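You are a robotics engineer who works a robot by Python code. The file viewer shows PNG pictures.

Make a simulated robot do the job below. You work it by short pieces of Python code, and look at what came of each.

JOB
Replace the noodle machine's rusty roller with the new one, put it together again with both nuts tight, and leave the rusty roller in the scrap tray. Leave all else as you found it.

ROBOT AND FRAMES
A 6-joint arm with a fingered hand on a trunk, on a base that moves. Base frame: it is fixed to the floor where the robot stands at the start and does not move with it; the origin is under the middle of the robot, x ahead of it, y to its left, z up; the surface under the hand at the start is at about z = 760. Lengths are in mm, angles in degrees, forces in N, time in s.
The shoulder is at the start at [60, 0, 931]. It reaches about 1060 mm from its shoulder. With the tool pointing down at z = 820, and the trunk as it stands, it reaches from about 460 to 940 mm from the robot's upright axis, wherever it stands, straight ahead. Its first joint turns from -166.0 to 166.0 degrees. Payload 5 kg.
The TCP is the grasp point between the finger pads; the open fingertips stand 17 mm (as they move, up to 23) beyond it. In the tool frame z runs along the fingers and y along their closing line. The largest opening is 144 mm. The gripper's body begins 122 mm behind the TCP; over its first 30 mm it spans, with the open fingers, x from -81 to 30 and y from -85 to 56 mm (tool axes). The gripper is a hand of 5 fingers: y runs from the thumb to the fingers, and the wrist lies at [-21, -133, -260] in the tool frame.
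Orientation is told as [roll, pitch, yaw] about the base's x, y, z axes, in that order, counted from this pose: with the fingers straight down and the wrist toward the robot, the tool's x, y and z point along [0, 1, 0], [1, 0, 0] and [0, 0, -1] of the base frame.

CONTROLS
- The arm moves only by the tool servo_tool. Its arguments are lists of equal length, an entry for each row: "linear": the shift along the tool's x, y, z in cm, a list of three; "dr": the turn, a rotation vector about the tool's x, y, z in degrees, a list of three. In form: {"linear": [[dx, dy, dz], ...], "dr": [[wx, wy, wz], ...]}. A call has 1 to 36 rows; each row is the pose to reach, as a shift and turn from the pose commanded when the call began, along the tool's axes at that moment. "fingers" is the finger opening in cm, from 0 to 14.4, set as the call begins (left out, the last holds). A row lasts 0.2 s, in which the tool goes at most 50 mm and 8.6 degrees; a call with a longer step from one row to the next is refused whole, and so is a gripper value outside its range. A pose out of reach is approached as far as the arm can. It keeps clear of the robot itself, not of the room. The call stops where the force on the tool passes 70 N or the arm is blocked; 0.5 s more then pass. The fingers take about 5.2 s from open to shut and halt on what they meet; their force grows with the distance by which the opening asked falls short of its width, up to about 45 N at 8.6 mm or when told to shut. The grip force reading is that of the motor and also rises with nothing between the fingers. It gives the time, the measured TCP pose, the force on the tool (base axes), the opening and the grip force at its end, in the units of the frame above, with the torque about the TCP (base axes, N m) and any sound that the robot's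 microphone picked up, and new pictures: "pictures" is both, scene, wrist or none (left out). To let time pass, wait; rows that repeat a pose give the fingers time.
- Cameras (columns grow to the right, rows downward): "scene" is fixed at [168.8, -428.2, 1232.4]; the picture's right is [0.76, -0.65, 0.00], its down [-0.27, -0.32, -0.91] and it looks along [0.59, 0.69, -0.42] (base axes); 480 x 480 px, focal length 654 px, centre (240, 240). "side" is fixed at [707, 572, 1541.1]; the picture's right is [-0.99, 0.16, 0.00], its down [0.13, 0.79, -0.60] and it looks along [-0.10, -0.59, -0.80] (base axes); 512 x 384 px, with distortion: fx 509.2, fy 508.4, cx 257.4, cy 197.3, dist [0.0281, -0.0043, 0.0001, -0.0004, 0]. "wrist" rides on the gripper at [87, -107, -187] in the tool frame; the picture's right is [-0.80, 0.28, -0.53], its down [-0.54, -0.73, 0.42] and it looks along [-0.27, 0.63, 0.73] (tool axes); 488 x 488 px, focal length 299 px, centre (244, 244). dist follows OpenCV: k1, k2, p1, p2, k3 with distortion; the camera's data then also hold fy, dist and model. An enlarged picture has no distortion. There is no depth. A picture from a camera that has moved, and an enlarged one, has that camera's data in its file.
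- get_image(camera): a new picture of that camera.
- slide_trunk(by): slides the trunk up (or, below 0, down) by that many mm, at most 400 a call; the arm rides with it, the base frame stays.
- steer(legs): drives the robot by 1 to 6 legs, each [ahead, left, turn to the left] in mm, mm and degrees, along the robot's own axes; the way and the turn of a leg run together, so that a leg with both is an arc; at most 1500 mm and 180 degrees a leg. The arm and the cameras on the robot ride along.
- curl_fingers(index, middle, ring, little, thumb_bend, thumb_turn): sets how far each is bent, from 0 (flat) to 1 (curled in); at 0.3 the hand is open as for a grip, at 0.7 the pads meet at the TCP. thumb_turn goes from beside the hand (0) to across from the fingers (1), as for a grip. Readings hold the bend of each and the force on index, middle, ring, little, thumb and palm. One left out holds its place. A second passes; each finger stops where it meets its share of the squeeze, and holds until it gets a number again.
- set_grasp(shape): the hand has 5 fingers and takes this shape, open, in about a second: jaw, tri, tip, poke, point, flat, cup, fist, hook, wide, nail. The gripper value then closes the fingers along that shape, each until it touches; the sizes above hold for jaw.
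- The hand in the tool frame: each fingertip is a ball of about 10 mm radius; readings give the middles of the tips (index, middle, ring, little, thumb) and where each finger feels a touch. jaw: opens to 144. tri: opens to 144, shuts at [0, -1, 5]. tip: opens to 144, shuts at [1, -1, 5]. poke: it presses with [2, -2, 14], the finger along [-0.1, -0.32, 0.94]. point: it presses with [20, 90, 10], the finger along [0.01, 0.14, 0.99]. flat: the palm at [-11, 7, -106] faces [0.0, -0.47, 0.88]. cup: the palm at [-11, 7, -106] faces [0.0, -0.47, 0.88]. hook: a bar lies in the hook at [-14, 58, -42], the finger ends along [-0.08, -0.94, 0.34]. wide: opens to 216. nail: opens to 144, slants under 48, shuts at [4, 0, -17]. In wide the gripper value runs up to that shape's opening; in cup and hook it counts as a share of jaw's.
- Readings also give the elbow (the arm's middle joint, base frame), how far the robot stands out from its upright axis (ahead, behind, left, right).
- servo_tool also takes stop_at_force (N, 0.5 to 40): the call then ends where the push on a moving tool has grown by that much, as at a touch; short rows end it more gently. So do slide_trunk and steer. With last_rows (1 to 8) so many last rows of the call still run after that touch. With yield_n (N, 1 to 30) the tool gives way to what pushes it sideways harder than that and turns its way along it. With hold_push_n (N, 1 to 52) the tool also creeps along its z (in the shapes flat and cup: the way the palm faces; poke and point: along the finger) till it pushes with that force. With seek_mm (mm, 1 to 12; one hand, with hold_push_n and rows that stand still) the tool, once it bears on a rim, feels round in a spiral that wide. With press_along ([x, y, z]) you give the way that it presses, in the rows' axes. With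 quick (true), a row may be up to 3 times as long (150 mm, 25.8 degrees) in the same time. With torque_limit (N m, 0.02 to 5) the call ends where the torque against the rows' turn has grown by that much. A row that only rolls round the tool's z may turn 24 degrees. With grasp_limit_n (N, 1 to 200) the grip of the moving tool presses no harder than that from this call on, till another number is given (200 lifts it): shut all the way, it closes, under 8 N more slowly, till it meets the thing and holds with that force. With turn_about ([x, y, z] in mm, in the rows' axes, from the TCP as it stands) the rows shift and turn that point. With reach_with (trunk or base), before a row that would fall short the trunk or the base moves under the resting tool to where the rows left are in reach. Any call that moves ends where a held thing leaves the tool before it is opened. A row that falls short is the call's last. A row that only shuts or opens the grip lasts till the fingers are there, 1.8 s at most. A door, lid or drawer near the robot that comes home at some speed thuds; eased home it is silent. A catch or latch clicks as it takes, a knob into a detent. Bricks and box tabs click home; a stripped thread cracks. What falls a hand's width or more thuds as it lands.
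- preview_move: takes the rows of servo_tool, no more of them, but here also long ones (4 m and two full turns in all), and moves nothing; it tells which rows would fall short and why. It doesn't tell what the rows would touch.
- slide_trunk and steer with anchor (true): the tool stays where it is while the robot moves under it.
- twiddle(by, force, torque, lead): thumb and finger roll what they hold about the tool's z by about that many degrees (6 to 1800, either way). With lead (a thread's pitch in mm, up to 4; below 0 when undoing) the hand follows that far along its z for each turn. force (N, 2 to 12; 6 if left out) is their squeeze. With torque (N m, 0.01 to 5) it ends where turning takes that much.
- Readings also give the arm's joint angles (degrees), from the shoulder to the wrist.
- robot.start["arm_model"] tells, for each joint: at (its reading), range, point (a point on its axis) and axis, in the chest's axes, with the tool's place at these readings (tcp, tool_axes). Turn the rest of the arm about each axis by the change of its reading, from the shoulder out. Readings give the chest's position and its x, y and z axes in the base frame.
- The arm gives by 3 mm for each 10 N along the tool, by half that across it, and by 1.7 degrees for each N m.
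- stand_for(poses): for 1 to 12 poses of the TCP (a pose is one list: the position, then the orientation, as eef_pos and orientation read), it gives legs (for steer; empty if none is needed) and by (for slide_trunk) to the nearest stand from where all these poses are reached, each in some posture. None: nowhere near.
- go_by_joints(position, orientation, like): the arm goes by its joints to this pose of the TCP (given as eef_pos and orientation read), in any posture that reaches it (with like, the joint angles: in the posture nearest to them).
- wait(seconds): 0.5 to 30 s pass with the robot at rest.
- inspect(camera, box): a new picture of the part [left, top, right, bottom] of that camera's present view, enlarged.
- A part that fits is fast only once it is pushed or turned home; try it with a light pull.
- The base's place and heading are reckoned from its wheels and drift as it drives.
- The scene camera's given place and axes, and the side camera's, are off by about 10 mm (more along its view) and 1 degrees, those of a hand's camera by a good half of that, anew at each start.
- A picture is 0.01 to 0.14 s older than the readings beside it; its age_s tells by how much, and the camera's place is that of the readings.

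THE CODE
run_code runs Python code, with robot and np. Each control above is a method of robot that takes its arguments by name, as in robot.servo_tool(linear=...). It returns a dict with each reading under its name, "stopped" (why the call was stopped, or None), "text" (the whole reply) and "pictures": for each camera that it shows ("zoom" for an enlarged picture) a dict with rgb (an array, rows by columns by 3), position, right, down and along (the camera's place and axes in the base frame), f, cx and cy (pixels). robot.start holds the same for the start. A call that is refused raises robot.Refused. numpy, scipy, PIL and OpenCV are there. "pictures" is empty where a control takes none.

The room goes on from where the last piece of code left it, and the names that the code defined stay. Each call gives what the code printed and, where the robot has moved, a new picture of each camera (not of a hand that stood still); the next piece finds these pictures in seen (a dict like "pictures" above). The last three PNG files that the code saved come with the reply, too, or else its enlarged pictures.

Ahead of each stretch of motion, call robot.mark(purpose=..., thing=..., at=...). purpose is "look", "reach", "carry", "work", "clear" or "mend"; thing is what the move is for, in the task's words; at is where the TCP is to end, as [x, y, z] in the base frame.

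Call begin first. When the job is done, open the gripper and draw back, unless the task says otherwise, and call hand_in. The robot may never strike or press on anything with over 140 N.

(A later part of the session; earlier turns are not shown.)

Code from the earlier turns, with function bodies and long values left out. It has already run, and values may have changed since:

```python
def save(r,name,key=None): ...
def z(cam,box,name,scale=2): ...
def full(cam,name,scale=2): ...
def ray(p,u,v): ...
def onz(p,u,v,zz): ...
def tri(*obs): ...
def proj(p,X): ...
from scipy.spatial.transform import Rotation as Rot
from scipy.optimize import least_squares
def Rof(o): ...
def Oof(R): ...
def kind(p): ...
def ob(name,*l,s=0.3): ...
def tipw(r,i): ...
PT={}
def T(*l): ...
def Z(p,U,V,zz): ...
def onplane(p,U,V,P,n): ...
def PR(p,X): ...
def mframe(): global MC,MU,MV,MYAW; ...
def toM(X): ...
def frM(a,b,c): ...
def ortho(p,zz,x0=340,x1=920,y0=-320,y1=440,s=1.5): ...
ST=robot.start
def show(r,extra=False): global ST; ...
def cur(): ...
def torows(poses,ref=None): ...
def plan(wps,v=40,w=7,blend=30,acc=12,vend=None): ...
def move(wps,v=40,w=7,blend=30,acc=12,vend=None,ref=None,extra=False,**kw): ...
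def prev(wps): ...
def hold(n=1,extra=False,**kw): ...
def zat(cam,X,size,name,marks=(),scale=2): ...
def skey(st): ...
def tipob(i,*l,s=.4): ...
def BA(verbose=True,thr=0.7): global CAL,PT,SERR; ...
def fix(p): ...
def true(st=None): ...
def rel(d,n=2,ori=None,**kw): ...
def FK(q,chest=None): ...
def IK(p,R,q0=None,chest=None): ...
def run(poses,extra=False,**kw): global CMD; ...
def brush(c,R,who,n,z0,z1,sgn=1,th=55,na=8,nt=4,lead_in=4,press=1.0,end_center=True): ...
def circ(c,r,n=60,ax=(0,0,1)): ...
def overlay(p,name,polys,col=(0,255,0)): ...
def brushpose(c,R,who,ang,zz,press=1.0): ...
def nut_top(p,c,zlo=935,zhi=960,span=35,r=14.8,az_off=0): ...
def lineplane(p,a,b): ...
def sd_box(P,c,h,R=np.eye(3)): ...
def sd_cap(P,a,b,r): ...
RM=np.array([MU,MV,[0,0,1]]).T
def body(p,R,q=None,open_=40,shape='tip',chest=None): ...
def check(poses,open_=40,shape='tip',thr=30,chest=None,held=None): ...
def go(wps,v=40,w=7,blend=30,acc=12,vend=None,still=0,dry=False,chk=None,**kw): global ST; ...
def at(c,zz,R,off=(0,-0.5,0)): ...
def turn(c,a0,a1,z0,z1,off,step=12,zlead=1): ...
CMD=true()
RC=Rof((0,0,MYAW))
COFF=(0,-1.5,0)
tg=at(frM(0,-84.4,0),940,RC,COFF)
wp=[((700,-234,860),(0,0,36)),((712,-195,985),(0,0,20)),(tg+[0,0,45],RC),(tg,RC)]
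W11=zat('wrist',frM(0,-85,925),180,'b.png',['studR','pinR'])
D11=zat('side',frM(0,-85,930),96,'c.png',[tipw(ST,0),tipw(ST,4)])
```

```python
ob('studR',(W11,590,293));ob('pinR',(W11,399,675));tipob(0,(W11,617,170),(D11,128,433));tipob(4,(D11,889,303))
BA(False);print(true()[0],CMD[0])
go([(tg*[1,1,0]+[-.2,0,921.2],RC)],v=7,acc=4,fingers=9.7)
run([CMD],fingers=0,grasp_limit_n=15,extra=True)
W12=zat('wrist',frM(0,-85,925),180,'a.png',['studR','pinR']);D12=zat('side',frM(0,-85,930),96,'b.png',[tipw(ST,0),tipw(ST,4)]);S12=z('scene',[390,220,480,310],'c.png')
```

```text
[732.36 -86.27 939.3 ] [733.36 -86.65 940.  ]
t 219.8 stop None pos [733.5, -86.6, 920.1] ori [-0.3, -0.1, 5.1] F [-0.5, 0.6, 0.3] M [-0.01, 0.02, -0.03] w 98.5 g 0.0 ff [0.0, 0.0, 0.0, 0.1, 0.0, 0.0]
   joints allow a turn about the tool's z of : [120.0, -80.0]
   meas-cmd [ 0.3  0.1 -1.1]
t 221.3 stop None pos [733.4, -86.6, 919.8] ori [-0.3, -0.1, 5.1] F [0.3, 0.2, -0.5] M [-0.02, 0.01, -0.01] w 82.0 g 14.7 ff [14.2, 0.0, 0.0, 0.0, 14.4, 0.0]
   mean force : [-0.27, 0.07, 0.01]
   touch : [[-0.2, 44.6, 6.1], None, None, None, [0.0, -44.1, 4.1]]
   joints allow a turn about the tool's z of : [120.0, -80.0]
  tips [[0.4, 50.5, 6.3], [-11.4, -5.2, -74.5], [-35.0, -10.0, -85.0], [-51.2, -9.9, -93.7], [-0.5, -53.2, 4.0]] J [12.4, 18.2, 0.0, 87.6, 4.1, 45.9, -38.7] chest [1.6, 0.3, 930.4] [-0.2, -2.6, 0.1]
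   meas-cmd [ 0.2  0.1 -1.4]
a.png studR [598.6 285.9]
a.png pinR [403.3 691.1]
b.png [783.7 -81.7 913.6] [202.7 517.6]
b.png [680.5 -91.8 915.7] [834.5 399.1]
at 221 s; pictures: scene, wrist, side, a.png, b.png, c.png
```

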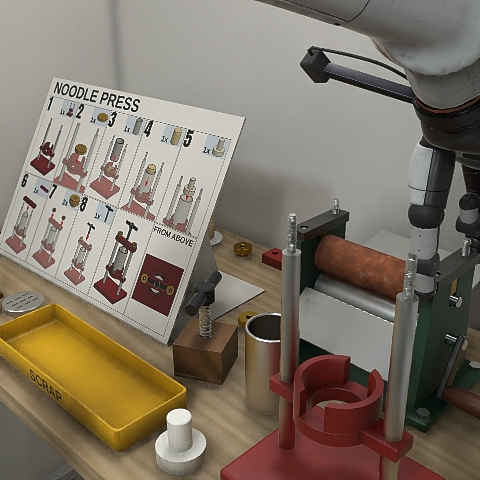

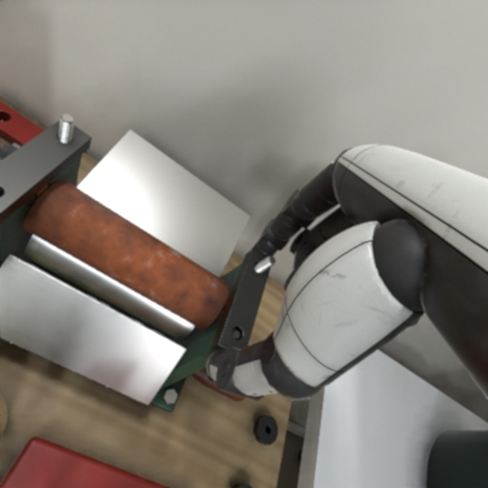

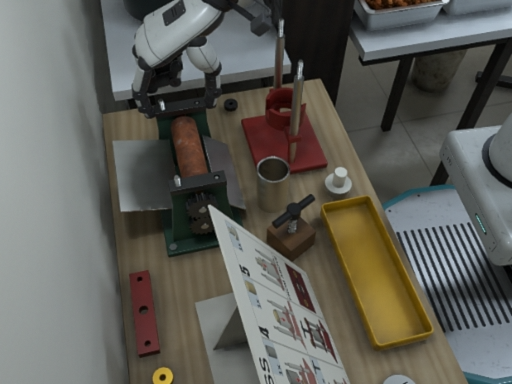

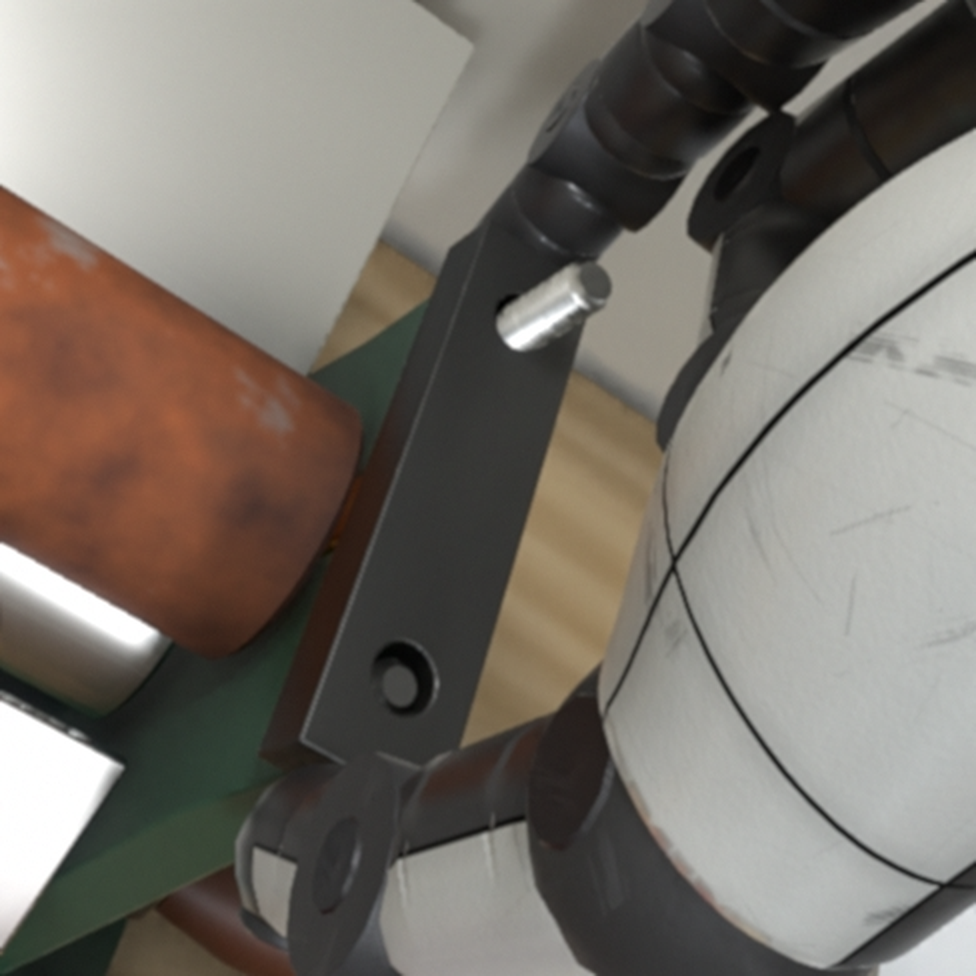

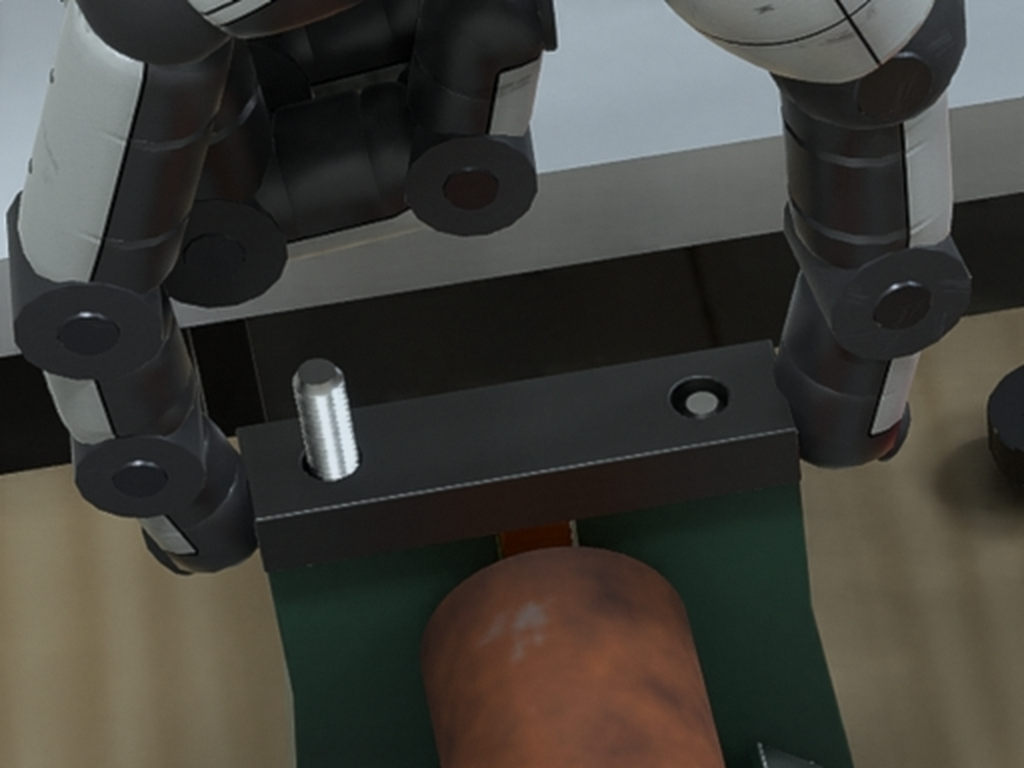

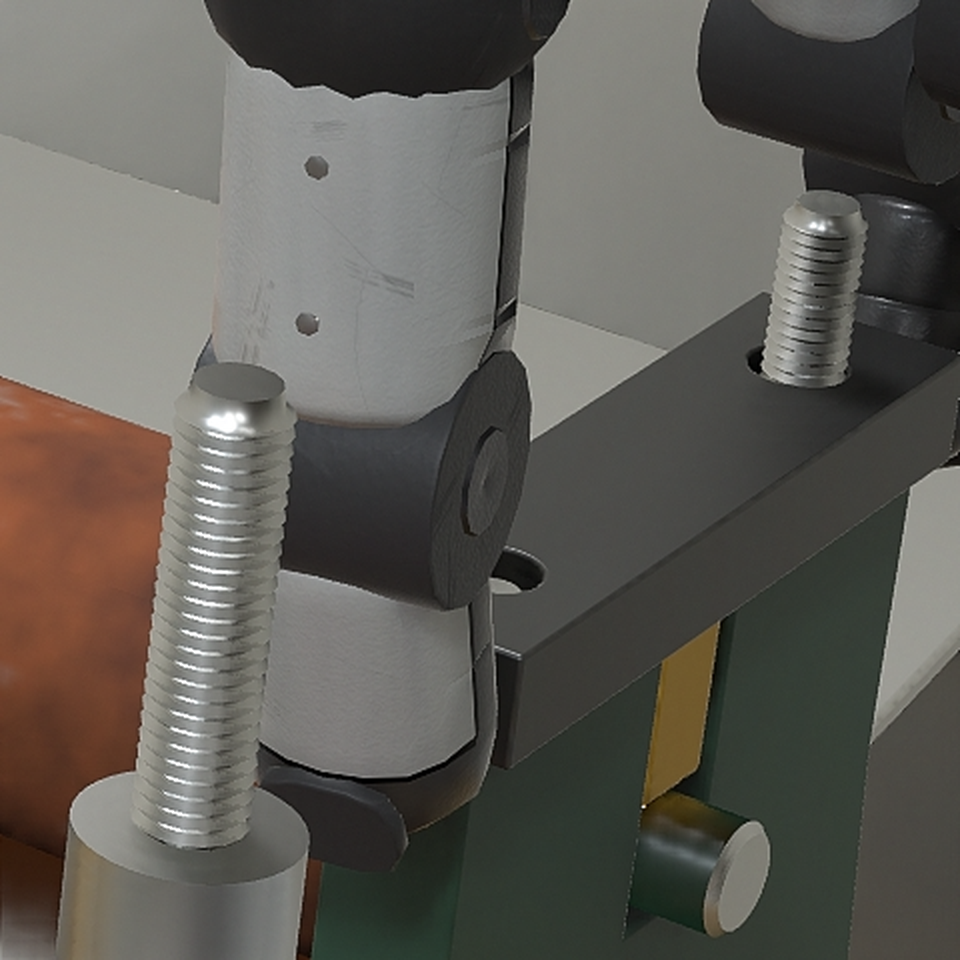

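```python
GRIPR=(CMD,cur())
robot.mark(purpose='carry',thing='right cap',at=[790,-212,793])
r=go([(CMD[0]+[0,-.4,42],None)],v=5,acc=2.5,stop_at_force=9,extra=True)
W13=zat('wrist',frM(0,-85,950),200,'a.png',['studR','pinR']);D13=zat('side',frM(0,-85,945),96,'b.png');S13=z('scene',[390,205,480,295],'c.png')
```

```text
t 223.9 stop None pos [732.3, -87.1, 963.5] ori [-0.3, -0.2, 5.1] F [0.2, 0.5, -2.5] M [0.01, 0.0, 0.02] w 81.1 g 14.8 ff [14.4, 0.0, 0.0, 0.0, 14.3, 0.1]
   touch : [[1.8, 44.0, 5.7], None, None, None, [0.3, -44.4, 4.1]]
   joints allow a turn about the tool's z of : [110.0, -70.0]
  tips [[0.9, 51.6, 5.9], [-11.6, -3.0, -83.2], [-35.4, -7.0, -91.8], [-52.6, -7.5, -100.1], [-0.5, -53.2, 4.0]] J [12.4, 17.1, 0.0, 83.0, 0.6, 52.3, -38.3] chest [0.9, -0.2, 930.3] [-0.2, -2.5, 0.1]
   meas-cmd [-0.9 -0.   0.3]
a.png studR [507.5 364.7]
a.png pinR [341.8 688.9]
at 224 s; pictures: scene, wrist, side, a.png, b.png, c.png
```

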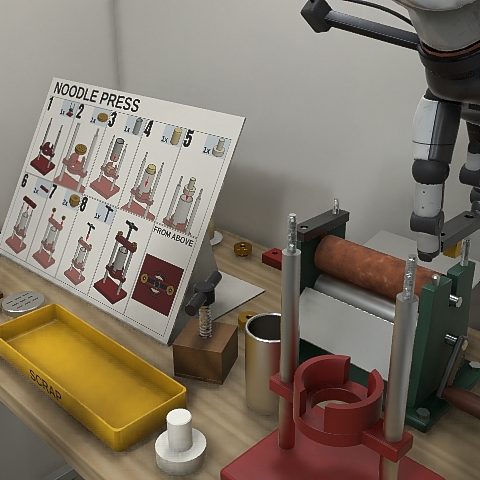

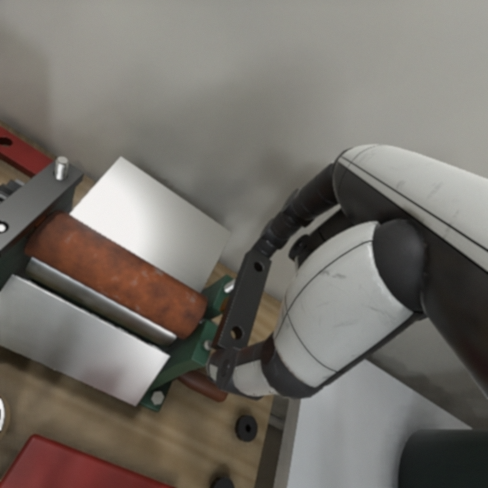

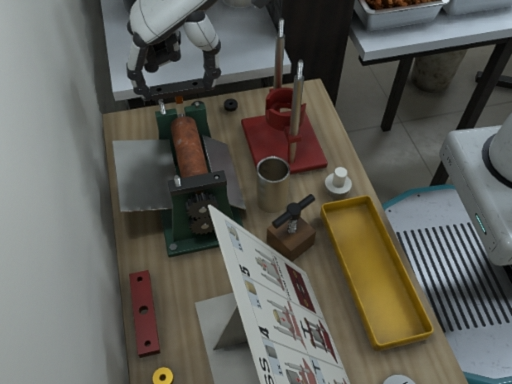

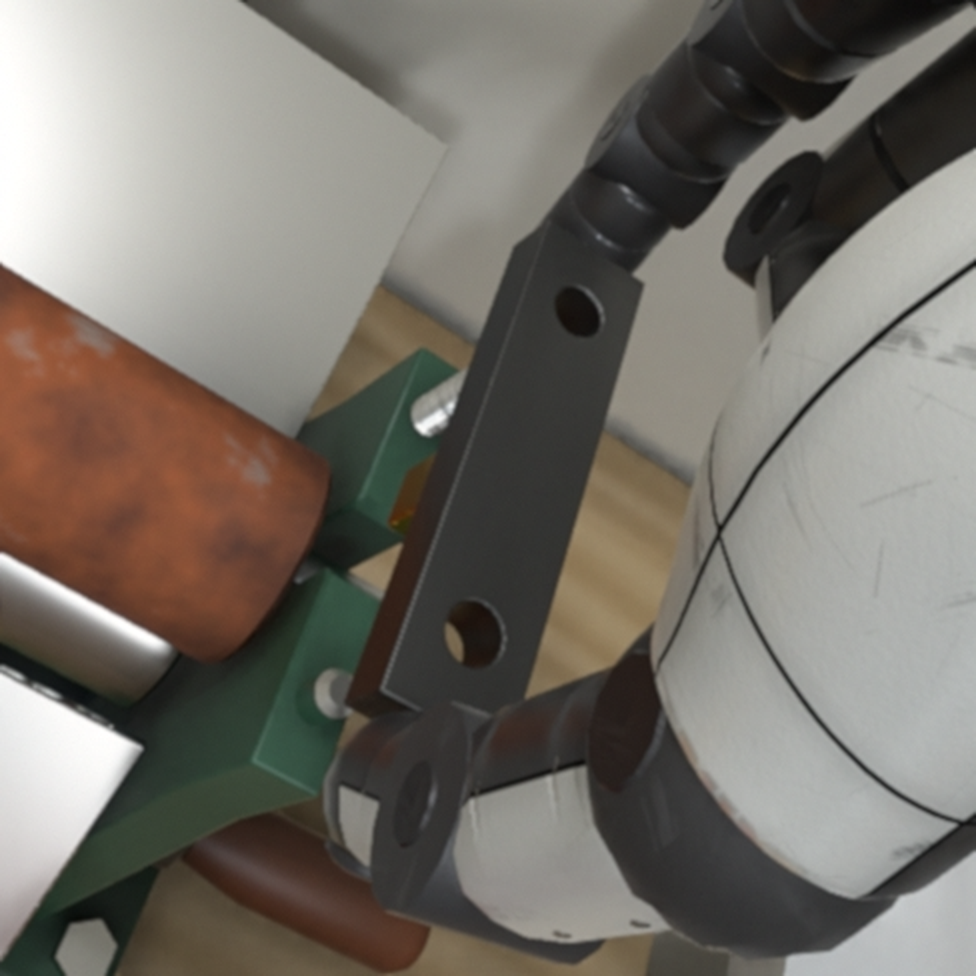

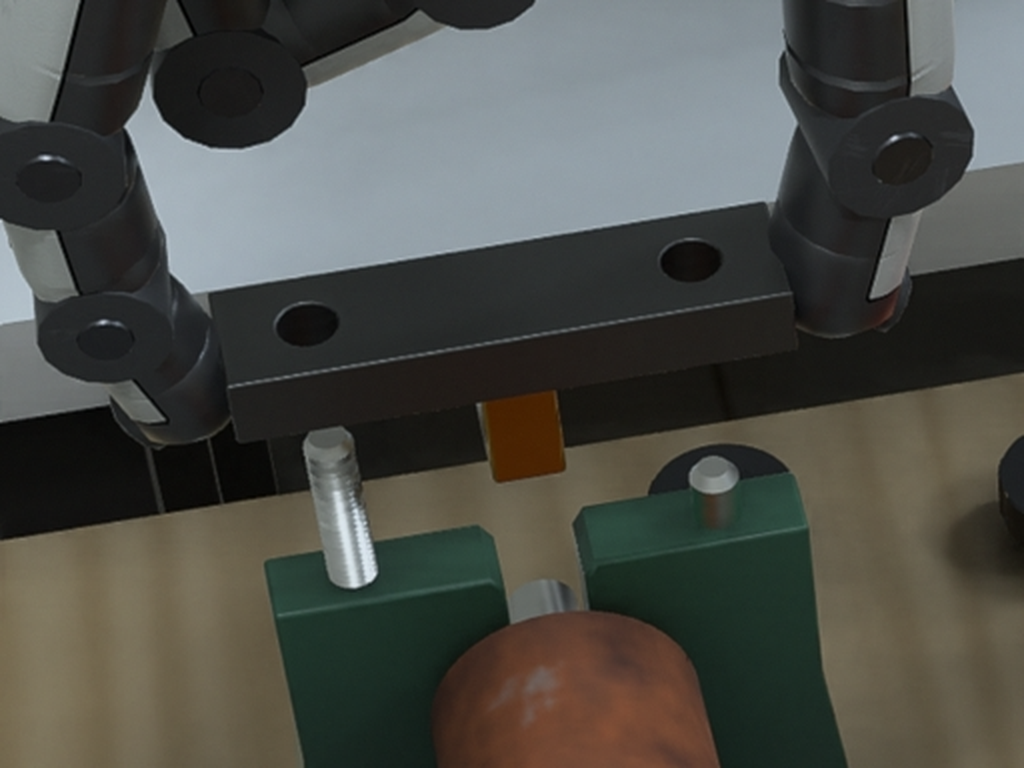

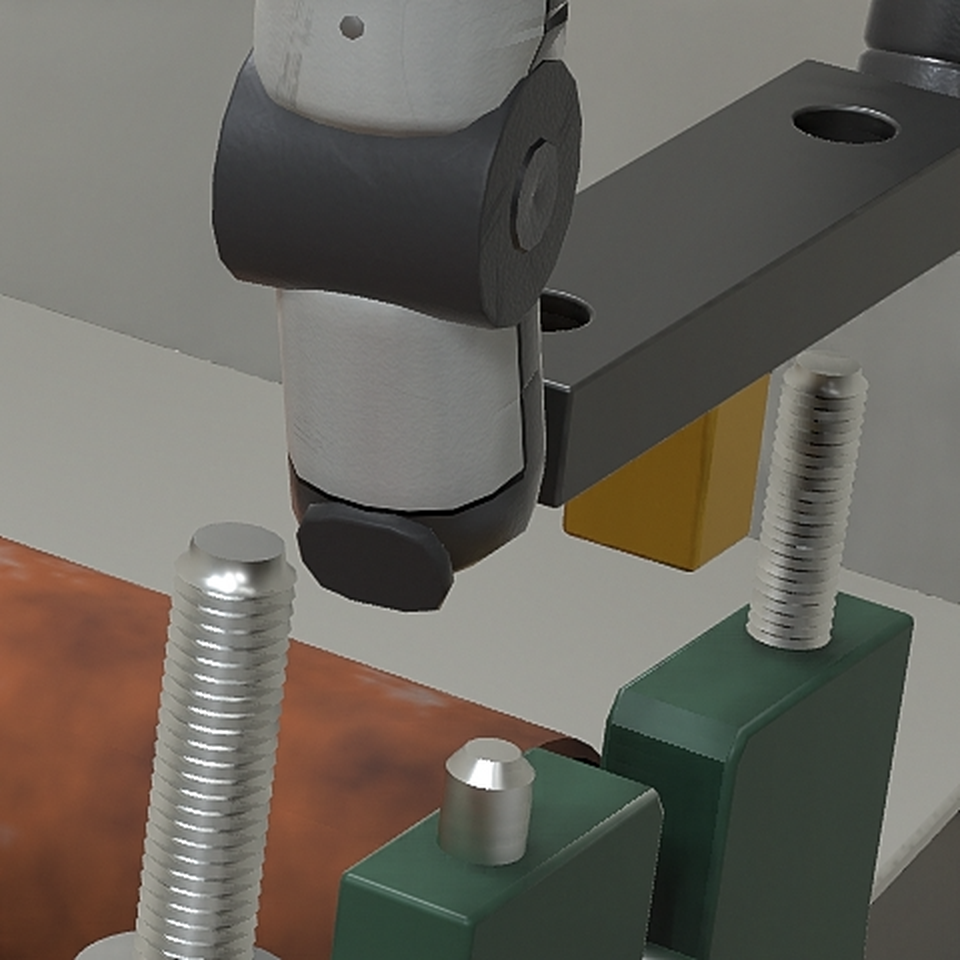

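```python
ob('pinR',(S13,493,750),(D13,713,468))
def fitpose(obs,p0,R0_,verbose=True):
    rays=[(np.array(m,float),*ray(fix(p),U/2,V/2)) for m,p,U,V in obs]
    def f(x):
        R=Rot.from_rotvec(x[3:]).as_matrix()@R0_
        return np.concatenate([np.cross(x[:3]+R@m-o,d) for m,o,d in rays])
    s=least_squares(f,np.concatenate([p0,np.zeros(3)]),loss='soft_l1',f_scale=.5)
    R=Rot.from_rotvec(s.x[3:]).as_matrix()@R0_
    if verbose: print('pos',s.x[:3],'M',toM(s.x[:3]),'rpy',Rot.from_matrix(R).as_euler('xyz',degrees=True),'res',np.linalg.norm(s.fun.reshape(-1,3),axis=1))
    return s.x[:3],R
HF,HN=(30,0,0),(-30,0,0)
cp,cR=fitpose([(HF,D13,307,324),(HN,D13,691,259),((44,-11,0),D13,210,292),((44,11,0),D13,227,387),((-44,-11,0),D13,765,203),((-44,11,0),D13,792,292),((44,11,-12),D13,239,443),((-44,11,-12),D13,796,348),
 (HF,S13,846,124),((-44,-11,0),S13,573,388),((-44,-11,-12),S13,561,507),((44,11,0),S13,809,60),((-5.8,-7.8,-33.6),S13,693,571),((-5.8,7.8,-33.6),S13,564,531),((5.8,7.8,-33.6),D13,495,482),((-5.8,7.8,-33.6),D13,565,471)],frM(0,-85,965),RM)
p,R=cur();print('in tool',R.T@(cp-p))
for m,uv in ((HF,(580,311)),(HN,(476,633))): print(PR(W13,cp+cR@m),uv)
HELDCAP=[((0,-38,4),(0,38,4),13),((0,0,4),(0,0,23),10)]
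wp=[((735,-125,968),(0,0,10)),((765,-205,930),(0,0,28)),((790,-212,870),(0,0,30)),((790,-212,799),(0,0,30))]
go(wp,dry=True,blend=40,v=30,acc=8,vend=5,chk=dict(open_=85,held=HELDCAP));
```

```text
pos [731.7  -85.48 964.77] M [ -0.12 -83.32 964.77] rpy [-1.96  0.21  5.45] res [0.28 0.09 0.92 0.34 1.1  0.24 0.37 0.46 0.2  0.32 0.09 0.31 1.72 0.73
 0.78 0.7 ]
in tool [ 1.66 -0.45 -1.28]
[578.22 310.41] (580, 311)
[474.19 632.56] (476, 633)
14 rows ikerr 0.0 minJ3 54 q [ 25.  48.  59.  19.  66. -90.] {'cheekR': (9, 'held', 0), 'studR': (7, 'held', 0), 'wall': (26, 'knuckles', 9)}
at 224 s; pictures: none, as the robot has not moved
```

```python
oB=(1.5,0,30)
wp=[((735,-125,970),(0,0,10)),((765,-205,930),(1,0,28)),((790,-212,870),oB),((790,-212,800),oB)]
go(wp,blend=40,v=30,acc=8,vend=5)
r=go([((790,-212,788),oB)],v=1.6,stop_at_force=2.5,extra=True)
D14=zat('side',cur()[0]-[0,0,12],86,'b.png');W14=zat('wrist',cur()[0]-[0,0,12],200,'c.png')
```

```text
t 227.1 stop None pos [788.2, -212.8, 799.0] ori [1.3, 0.2, 29.9] F [0.6, -0.8, -1.3] M [0.01, -0.04, 0.0] w 80.5 g 15.1 ff [14.4, 0.1, 0.0, 0.1, 14.4, 0.0]
   touch : [[-1.4, 44.0, 6.1], None, None, None, [1.3, -43.9, 3.5]]
   joints allow a turn about the tool's z of : [130.0, -20.0]
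   meas-cmd [-1.8 -0.8 -1. ]
t 229.3 stop stopped in row 8: the force on the tool changed by as much as was asked; the commanded pose now lies on the row's line, as far along as the tool got pos [789.0, -213.1, 791.7] ori [1.3, 0.2, 29.9] F [0.5, -1.1, -0.3] M [-0.04, 0.02, 0.0] w 81.6 g 14.8 ff [13.8, 0.0, 0.1, 0.0, 14.3, 0.1]
   touch : [[0.8, 44.1, 6.0], None, None, None, [-0.8, -43.9, 4.1]]
   joints allow a turn about the tool's z of : [130.0, -20.0]
   stopped in row 8 : the force on the tool changed by as much as was asked; the commanded pose now lies on the row's line, as far along as the tool got
  tips [[0.8, 51.0, 6.5], [-11.6, -3.0, -83.2], [-36.3, -6.3, -93.0], [-52.6, -7.5, -100.1], [-0.4, -53.1, 3.6]] J [25.8, 48.6, 0.0, 58.4, 18.7, 67.0, -89.7] chest [1.5, -0.3, 930.0] [-0.2, -2.6, 0.1]
at 229 s; pictures: scene, wrist, side, b.png, c.png
```

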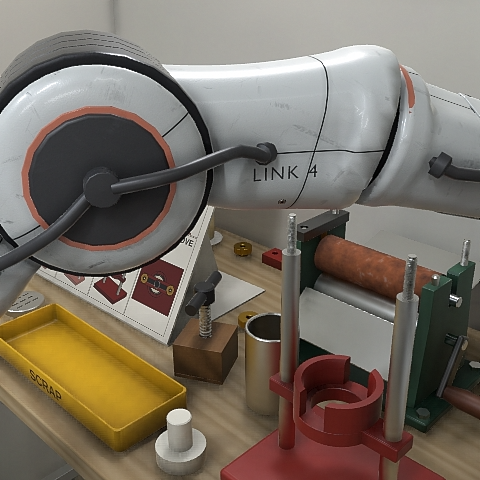

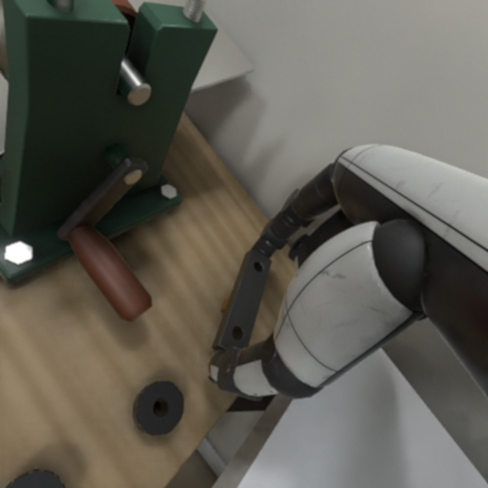

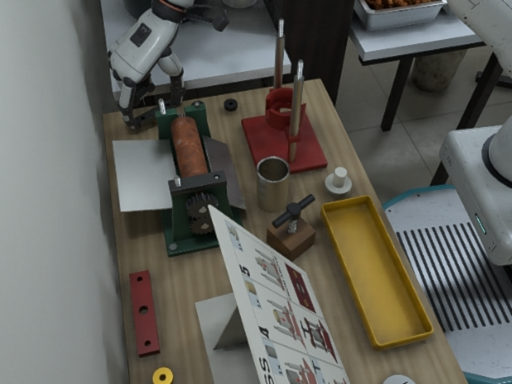

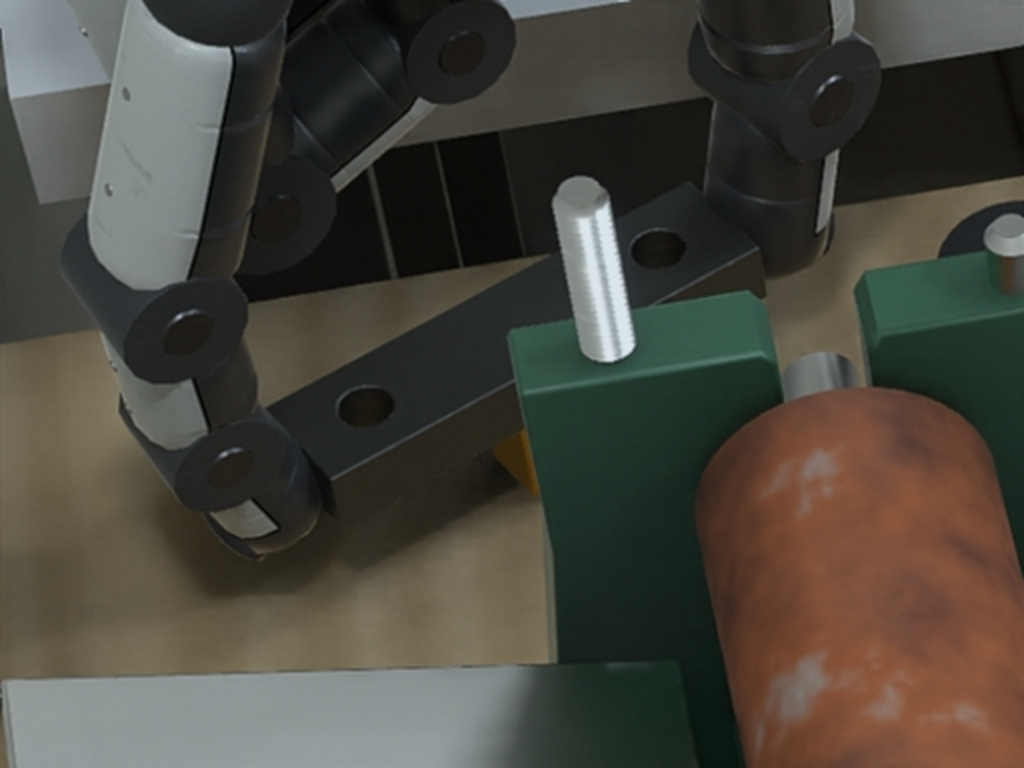

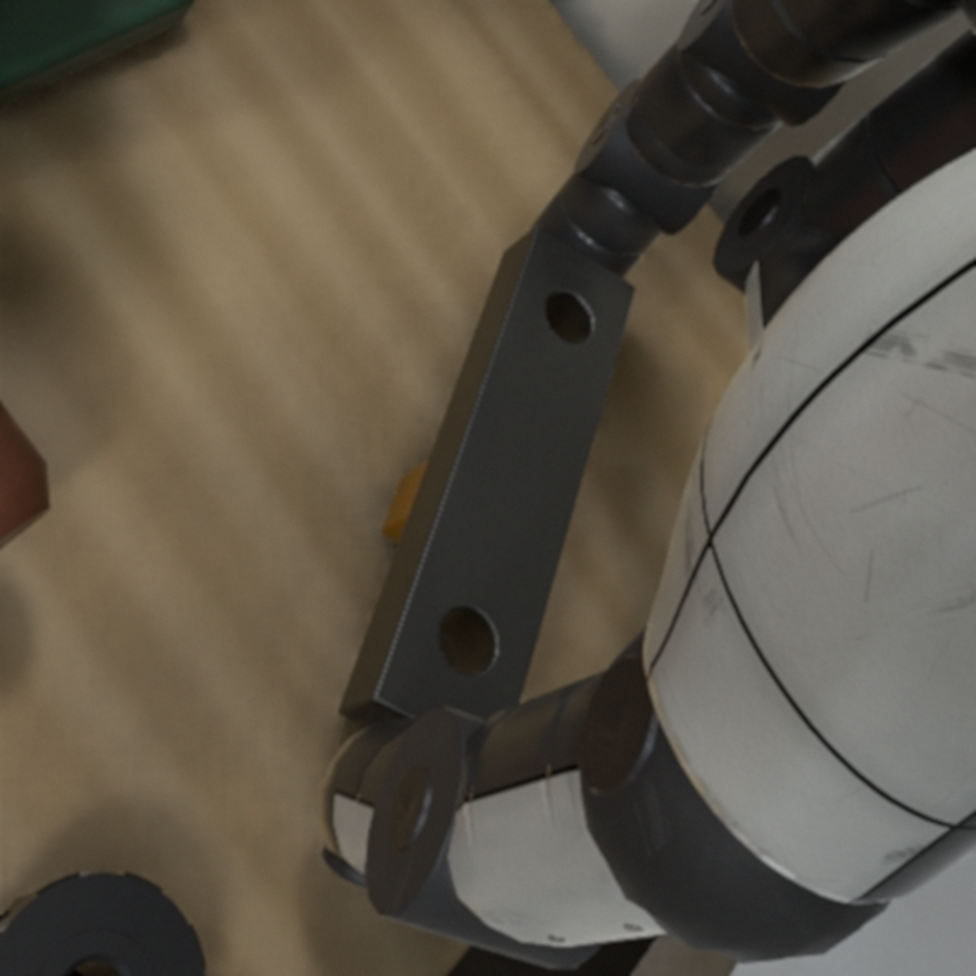

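```python
robot.mark(purpose='clear',thing='right cap',at=[790,-212,860])
run([CMD],fingers=9.8,extra=True)
D15=zat('side',cur()[0]-[0,0,12],86,'b.png');W15=zat('wrist',cur()[0]-[0,0,12],200,'c.png');PARKCR=cur()
```

```text
t 230.8 stop None pos [789.1, -212.8, 791.6] ori [1.3, 0.2, 29.9] F [0.3, -0.4, 0.1] M [0.02, -0.01, -0.03] w 98.6 g 0.0 ff [0.0, 0.0, 0.1, 0.1, 0.1, 0.0]
   mean force : [-0.06, -0.35, 0.04]
   joints allow a turn about the tool's z of : [130.0, -20.0]
  tips [[-0.1, 58.5, 6.1], [-11.5, -5.1, -67.7], [-35.2, -10.1, -81.5], [-52.6, -9.8, -90.7], [-0.5, -59.7, 3.8]] J [25.8, 48.6, 0.0, 58.4, 18.7, 67.0, -89.7] chest [1.5, -0.3, 930.0] [-0.2, -2.5, 0.1]
   meas-cmd [ 0.1  0.3 -0.1]
at 231 s; pictures: scene, wrist, side, b.png, c.png
```

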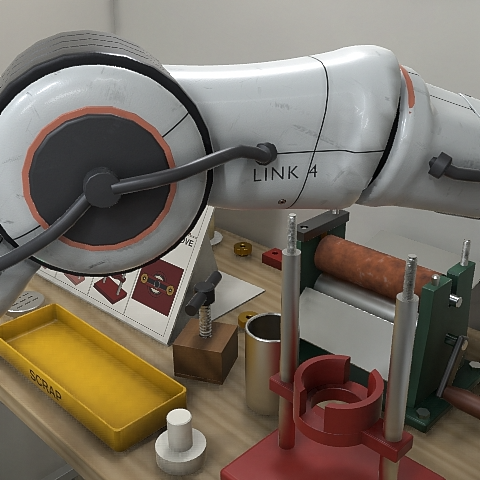

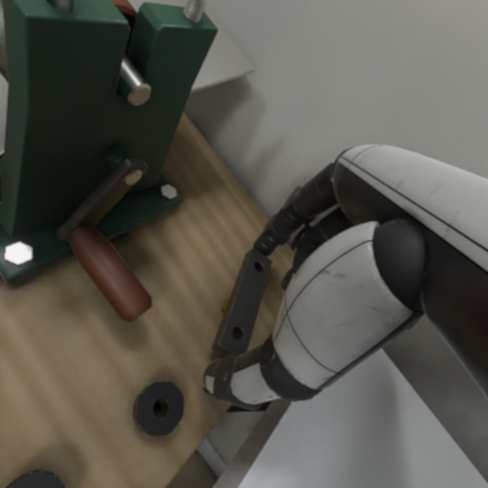

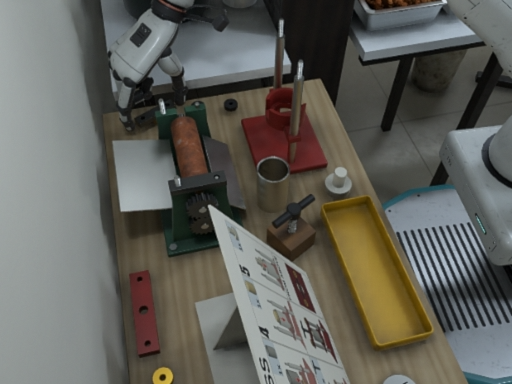

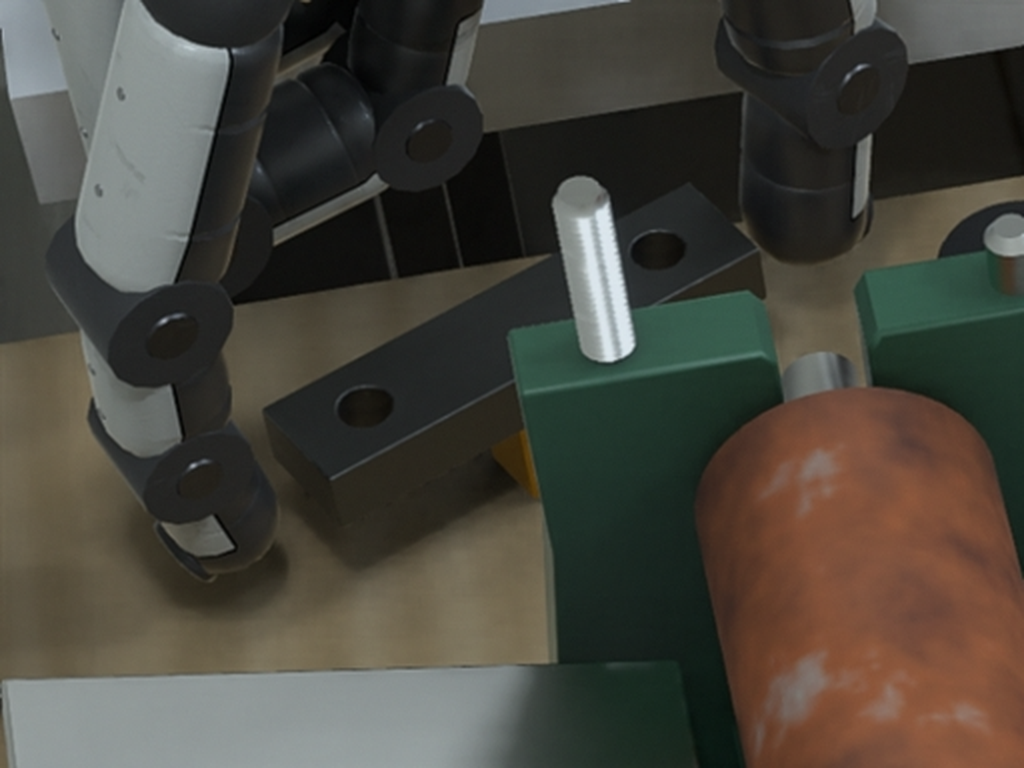

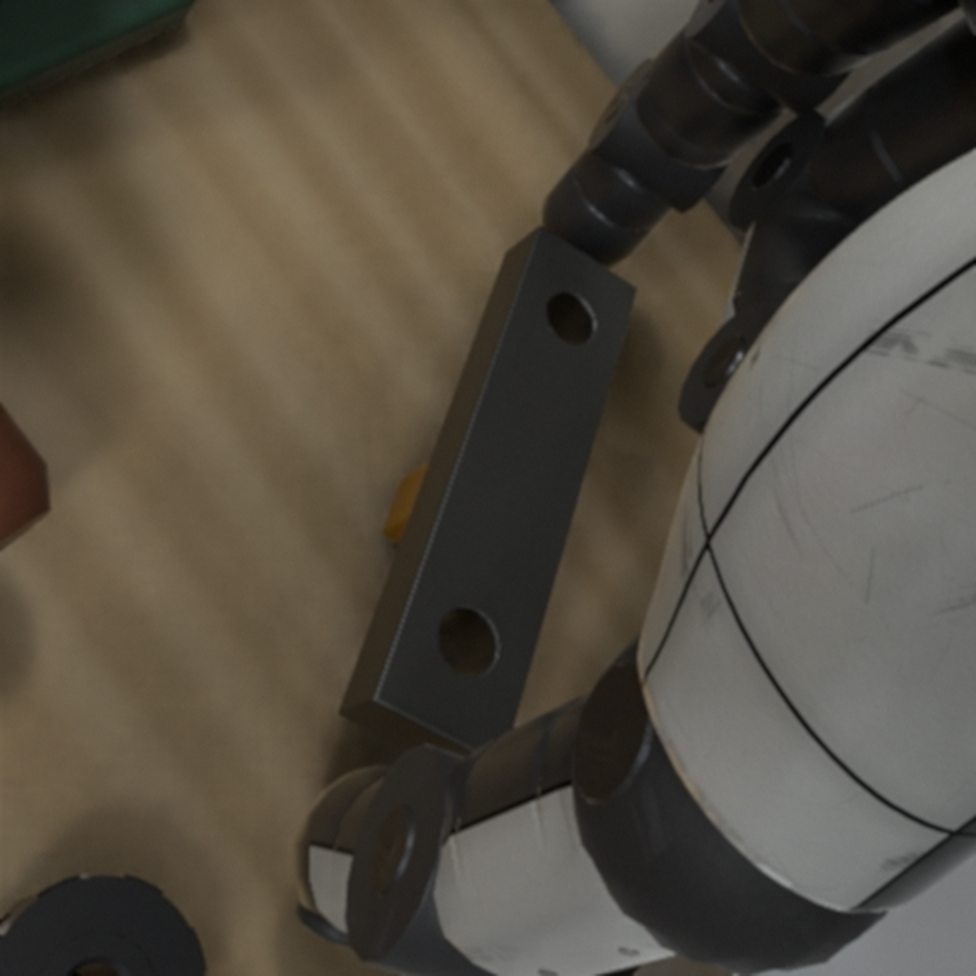

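```python
tg=at(frM(0,85,0),940,RC,(0.3,-1.0,0))
robot.mark(purpose='reach',thing='left cap',at=(tg-[0,0,19]).tolist())
wp=[(CMD[0]+[0,0,70],None),((755,-175,985),(0,0,18)),(tg+[0,0,48],RC),(tg,RC)]
go(wp,dry=True,blend=[35,50,28],v=36,acc=8,vend=5,chk=dict(open_=100))
go(wp,blend=[35,50,28],v=36,acc=8,vend=5,fingers=10.2,extra=True)
W16=zat('wrist',frM(0,85,925),180,'a.png',['studL','pinL']);D16=zat('side',frM(0,85,930),112,'b.png',[tipw(ST,0),tipw(ST,4)]);S16=zat('scene',frM(0,85,925),100,'c.png',[tipw(ST,0),tipw(ST,4)])
```

```text
20 rows ikerr 0.0 minJ3 54 q [ -5.  14.  91. -12.  45. -11.] {'wall': (21, 'index', 2), 'table2': (29, 'thumb', 0), 'cheekL': (5, 'thumb', 19), 'studL': (16, 'index', 19)}
t 236.1 stop None pos [717.7, 82.5, 938.9] ori [0.0, -0.1, 5.0] F [-0.7, -0.2, 0.4] M [0.02, 0.01, -0.01] w 102.3 g 0.0 ff [0.0, 0.0, 0.1, 0.1, 0.0, 0.1]
   joints allow a turn about the tool's z of : [110.0, -100.0]
  tips [[-0.2, 60.0, 5.5], [-12.0, -5.0, -67.5], [-35.3, -9.6, -77.8], [-51.9, -11.2, -87.8], [0.2, -61.7, 3.2]] J [-5.3, 13.6, 0.0, 91.0, -11.9, 44.6, -11.0] chest [2.0, 0.8, 930.2] [-0.2, -2.6, 0.1]
   meas-cmd [-0.5  0.5 -1.1]
a.png studL [599.2 296.2]
a.png pinL [408.8 681.2]
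b.png [777.5  87.5 933.5] [141.1 440.8]
b.png [656.2  77.3 935.6] [867.2 299.6]
c.png [777.5  87.5 933.5] [777.6 289. ]
c.png [656.2  77.3 935.6] [159.  543.9]
at 236 s; pictures: scene, wrist, side, a.png, b.png, c.png
```

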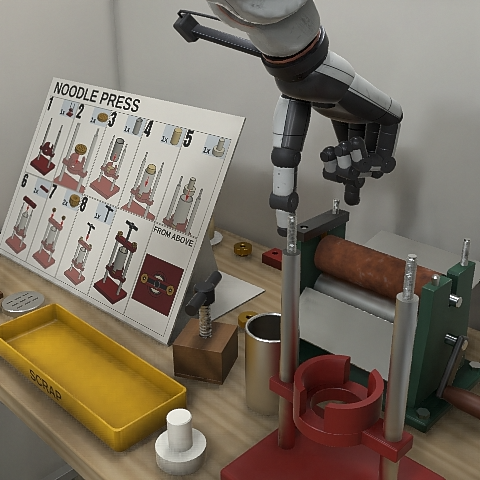

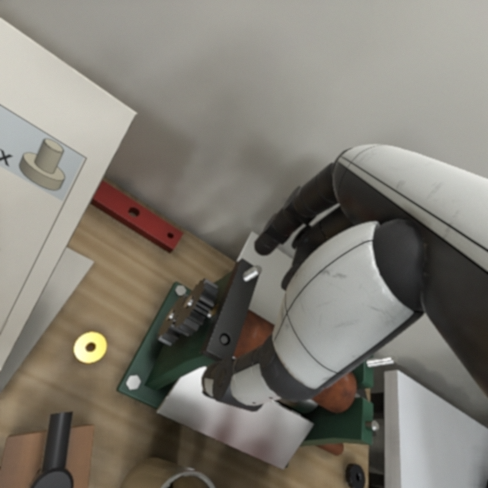

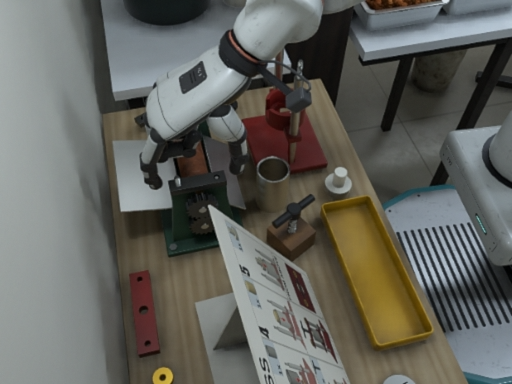

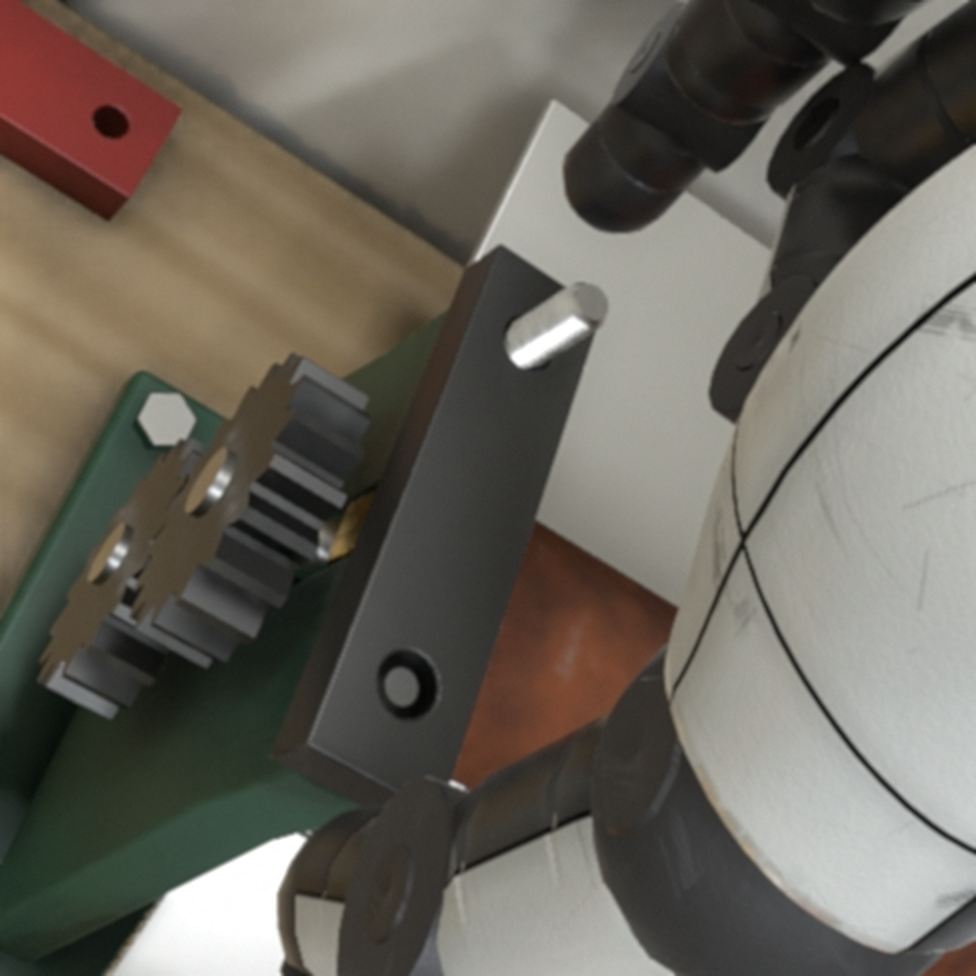

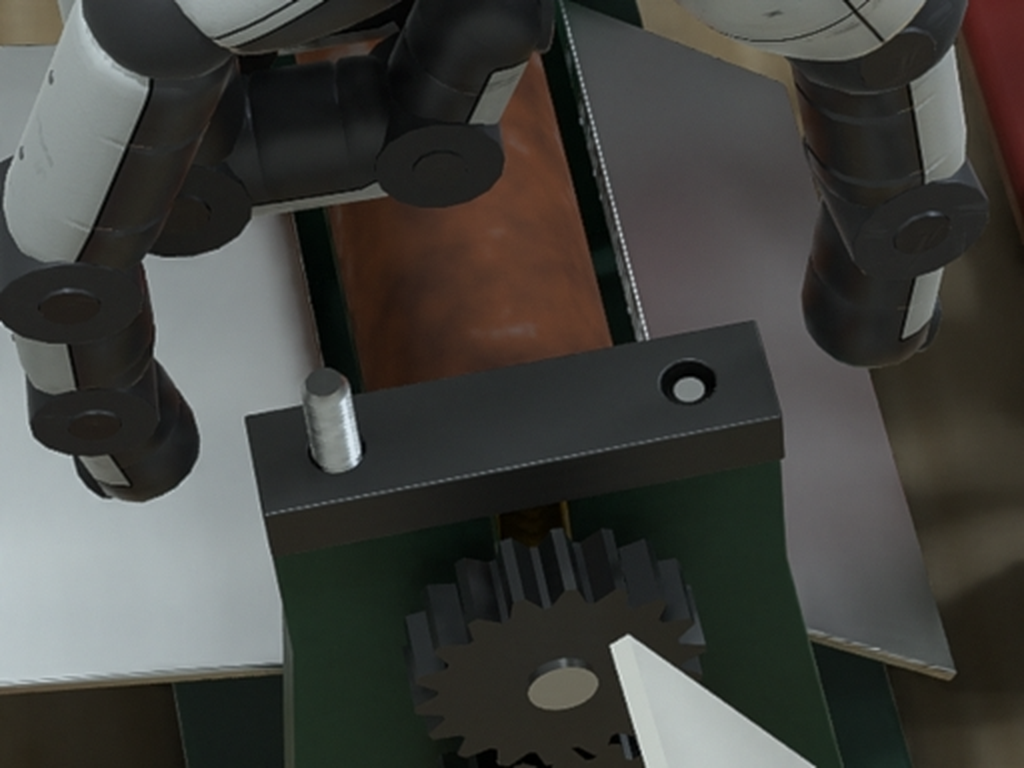

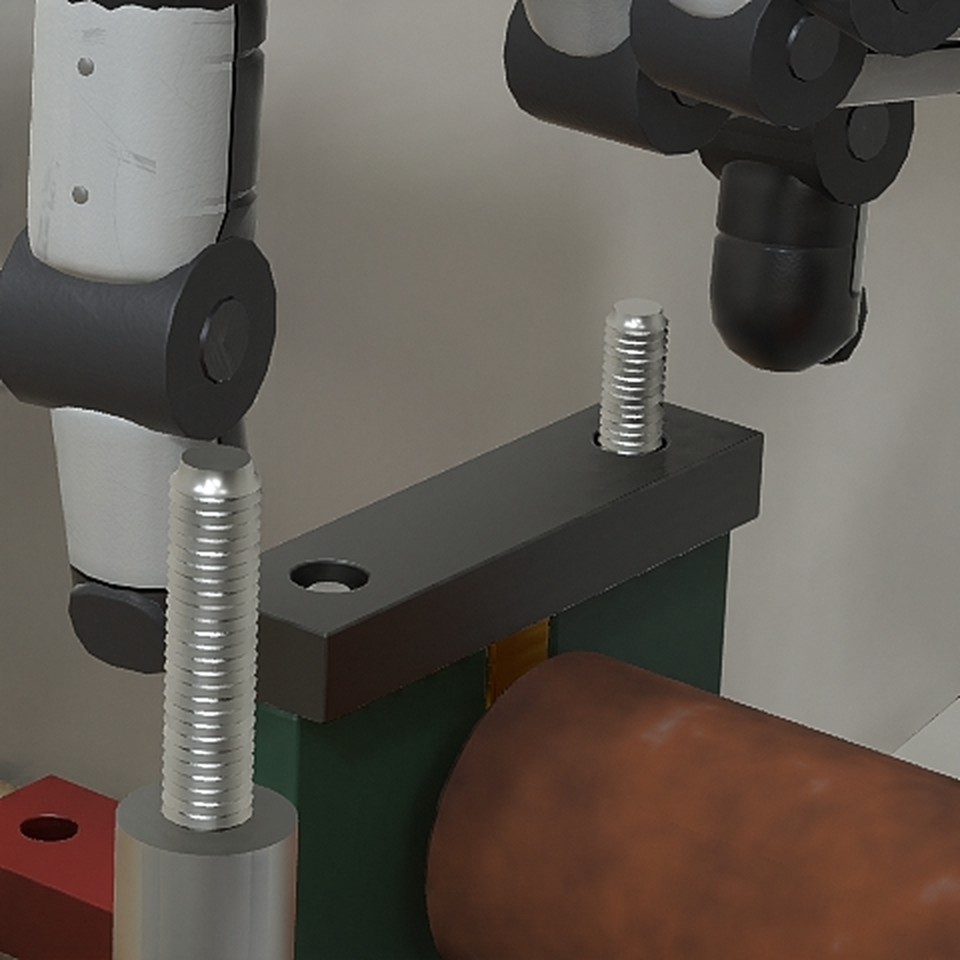

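```python
ob('studL',(W16,591,303));ob('pinL',(W16,402,687));ob('bar1',(W16,111,121));ob('boltLF',(W16,167,419));tipob(0,(W16,620,176),(D16,139,440),(S16,784,297));tipob(4,(D16,867,301))
BA(False);print(true()[0],CMD[0])
CMD=((true()[0]+CMD[0])/2,CMD[1])
go([(tg*[1,1,0]+[0,0,921.0],RC)],v=7,acc=4,fingers=9.7)
r=run([CMD],fingers=0,grasp_limit_n=15,extra=True)
GRIPL=(CMD,cur())
if 75<r['width']<90 and r['grip_force']>10:
    robot.mark(purpose='carry',thing='left cap',at=[787,-168,793])
    r=go([(CMD[0]+[0,0,42],None)],v=5,acc=2.5,stop_at_force=9,extra=True)
W17=zat('wrist',frM(0,85,950),200,'a.png');D17=zat('side',frM(0,85,945),112,'b.png');S17=zat('scene',frM(0,85,945),90,'c.png')
```

```text
[718.36  82.28 939.21] [718.24  82.   940.  ]
t 237.5 stop None pos [716.9, 82.4, 919.3] ori [0.0, 0.0, 5.0] F [0.0, 0.4, 0.3] M [0.04, -0.02, -0.03] w 97.0 g 0.0 ff [0.0, 0.1, 0.0, 0.1, 0.1, 0.1]
   joints allow a turn about the tool's z of : [110.0, -100.0]
   meas-cmd [-1.3  0.4 -1.7]
t 239.0 stop None pos [717.1, 82.6, 919.5] ori [0.0, -0.1, 5.0] F [0.3, -0.5, -1.3] M [-0.02, -0.03, 0.0] w 81.3 g 15.0 ff [14.6, 0.0, 0.1, 0.0, 14.4, 0.0]
   mean force : [0.33, -0.15, -0.15]
   touch : [[0.3, 43.6, 6.6], None, None, None, [0.5, -45.3, 3.5]]
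   joints allow a turn about the tool's z of : [110.0, -100.0]
  tips [[0.2, 50.4, 5.9], [-12.2, -5.4, -76.4], [-35.0, -9.5, -87.2], [-51.4, -9.8, -95.1], [0.2, -52.9, 4.8]] J [-5.2, 14.0, 0.0, 93.0, -11.0, 41.7, -10.3] chest [2.1, 0.8, 930.2] [-0.2, -2.6, 0.1]
   meas-cmd [-1.1  0.6 -1.5]
t 241.7 stop None pos [717.7, 82.0, 961.6] ori [0.0, -0.1, 5.0] F [0.1, -0.2, -1.3] M [-0.01, -0.02, 0.02] w 81.2 g 15.3 ff [14.6, 0.0, 0.0, 0.0, 14.5, 0.0]
   touch : [[0.1, 42.8, 6.0], None, None, None, [-0.3, -45.1, 4.2]]
   joints allow a turn about the tool's z of : [100.0, -90.0]
  tips [[0.2, 50.4, 5.9], [-11.3, -3.2, -83.0], [-36.2, -6.4, -91.6], [-52.0, -8.9, -99.6], [0.2, -52.9, 4.8]] J [-5.3, 12.9, 0.0, 88.5, -12.9, 48.3, -12.2] chest [2.2, 0.8, 930.2] [-0.2, -2.6, 0.1]
   meas-cmd [-0.5 -0.  -1.4]
at 242 s; pictures: scene, wrist, side, a.png, b.png, c.png
```

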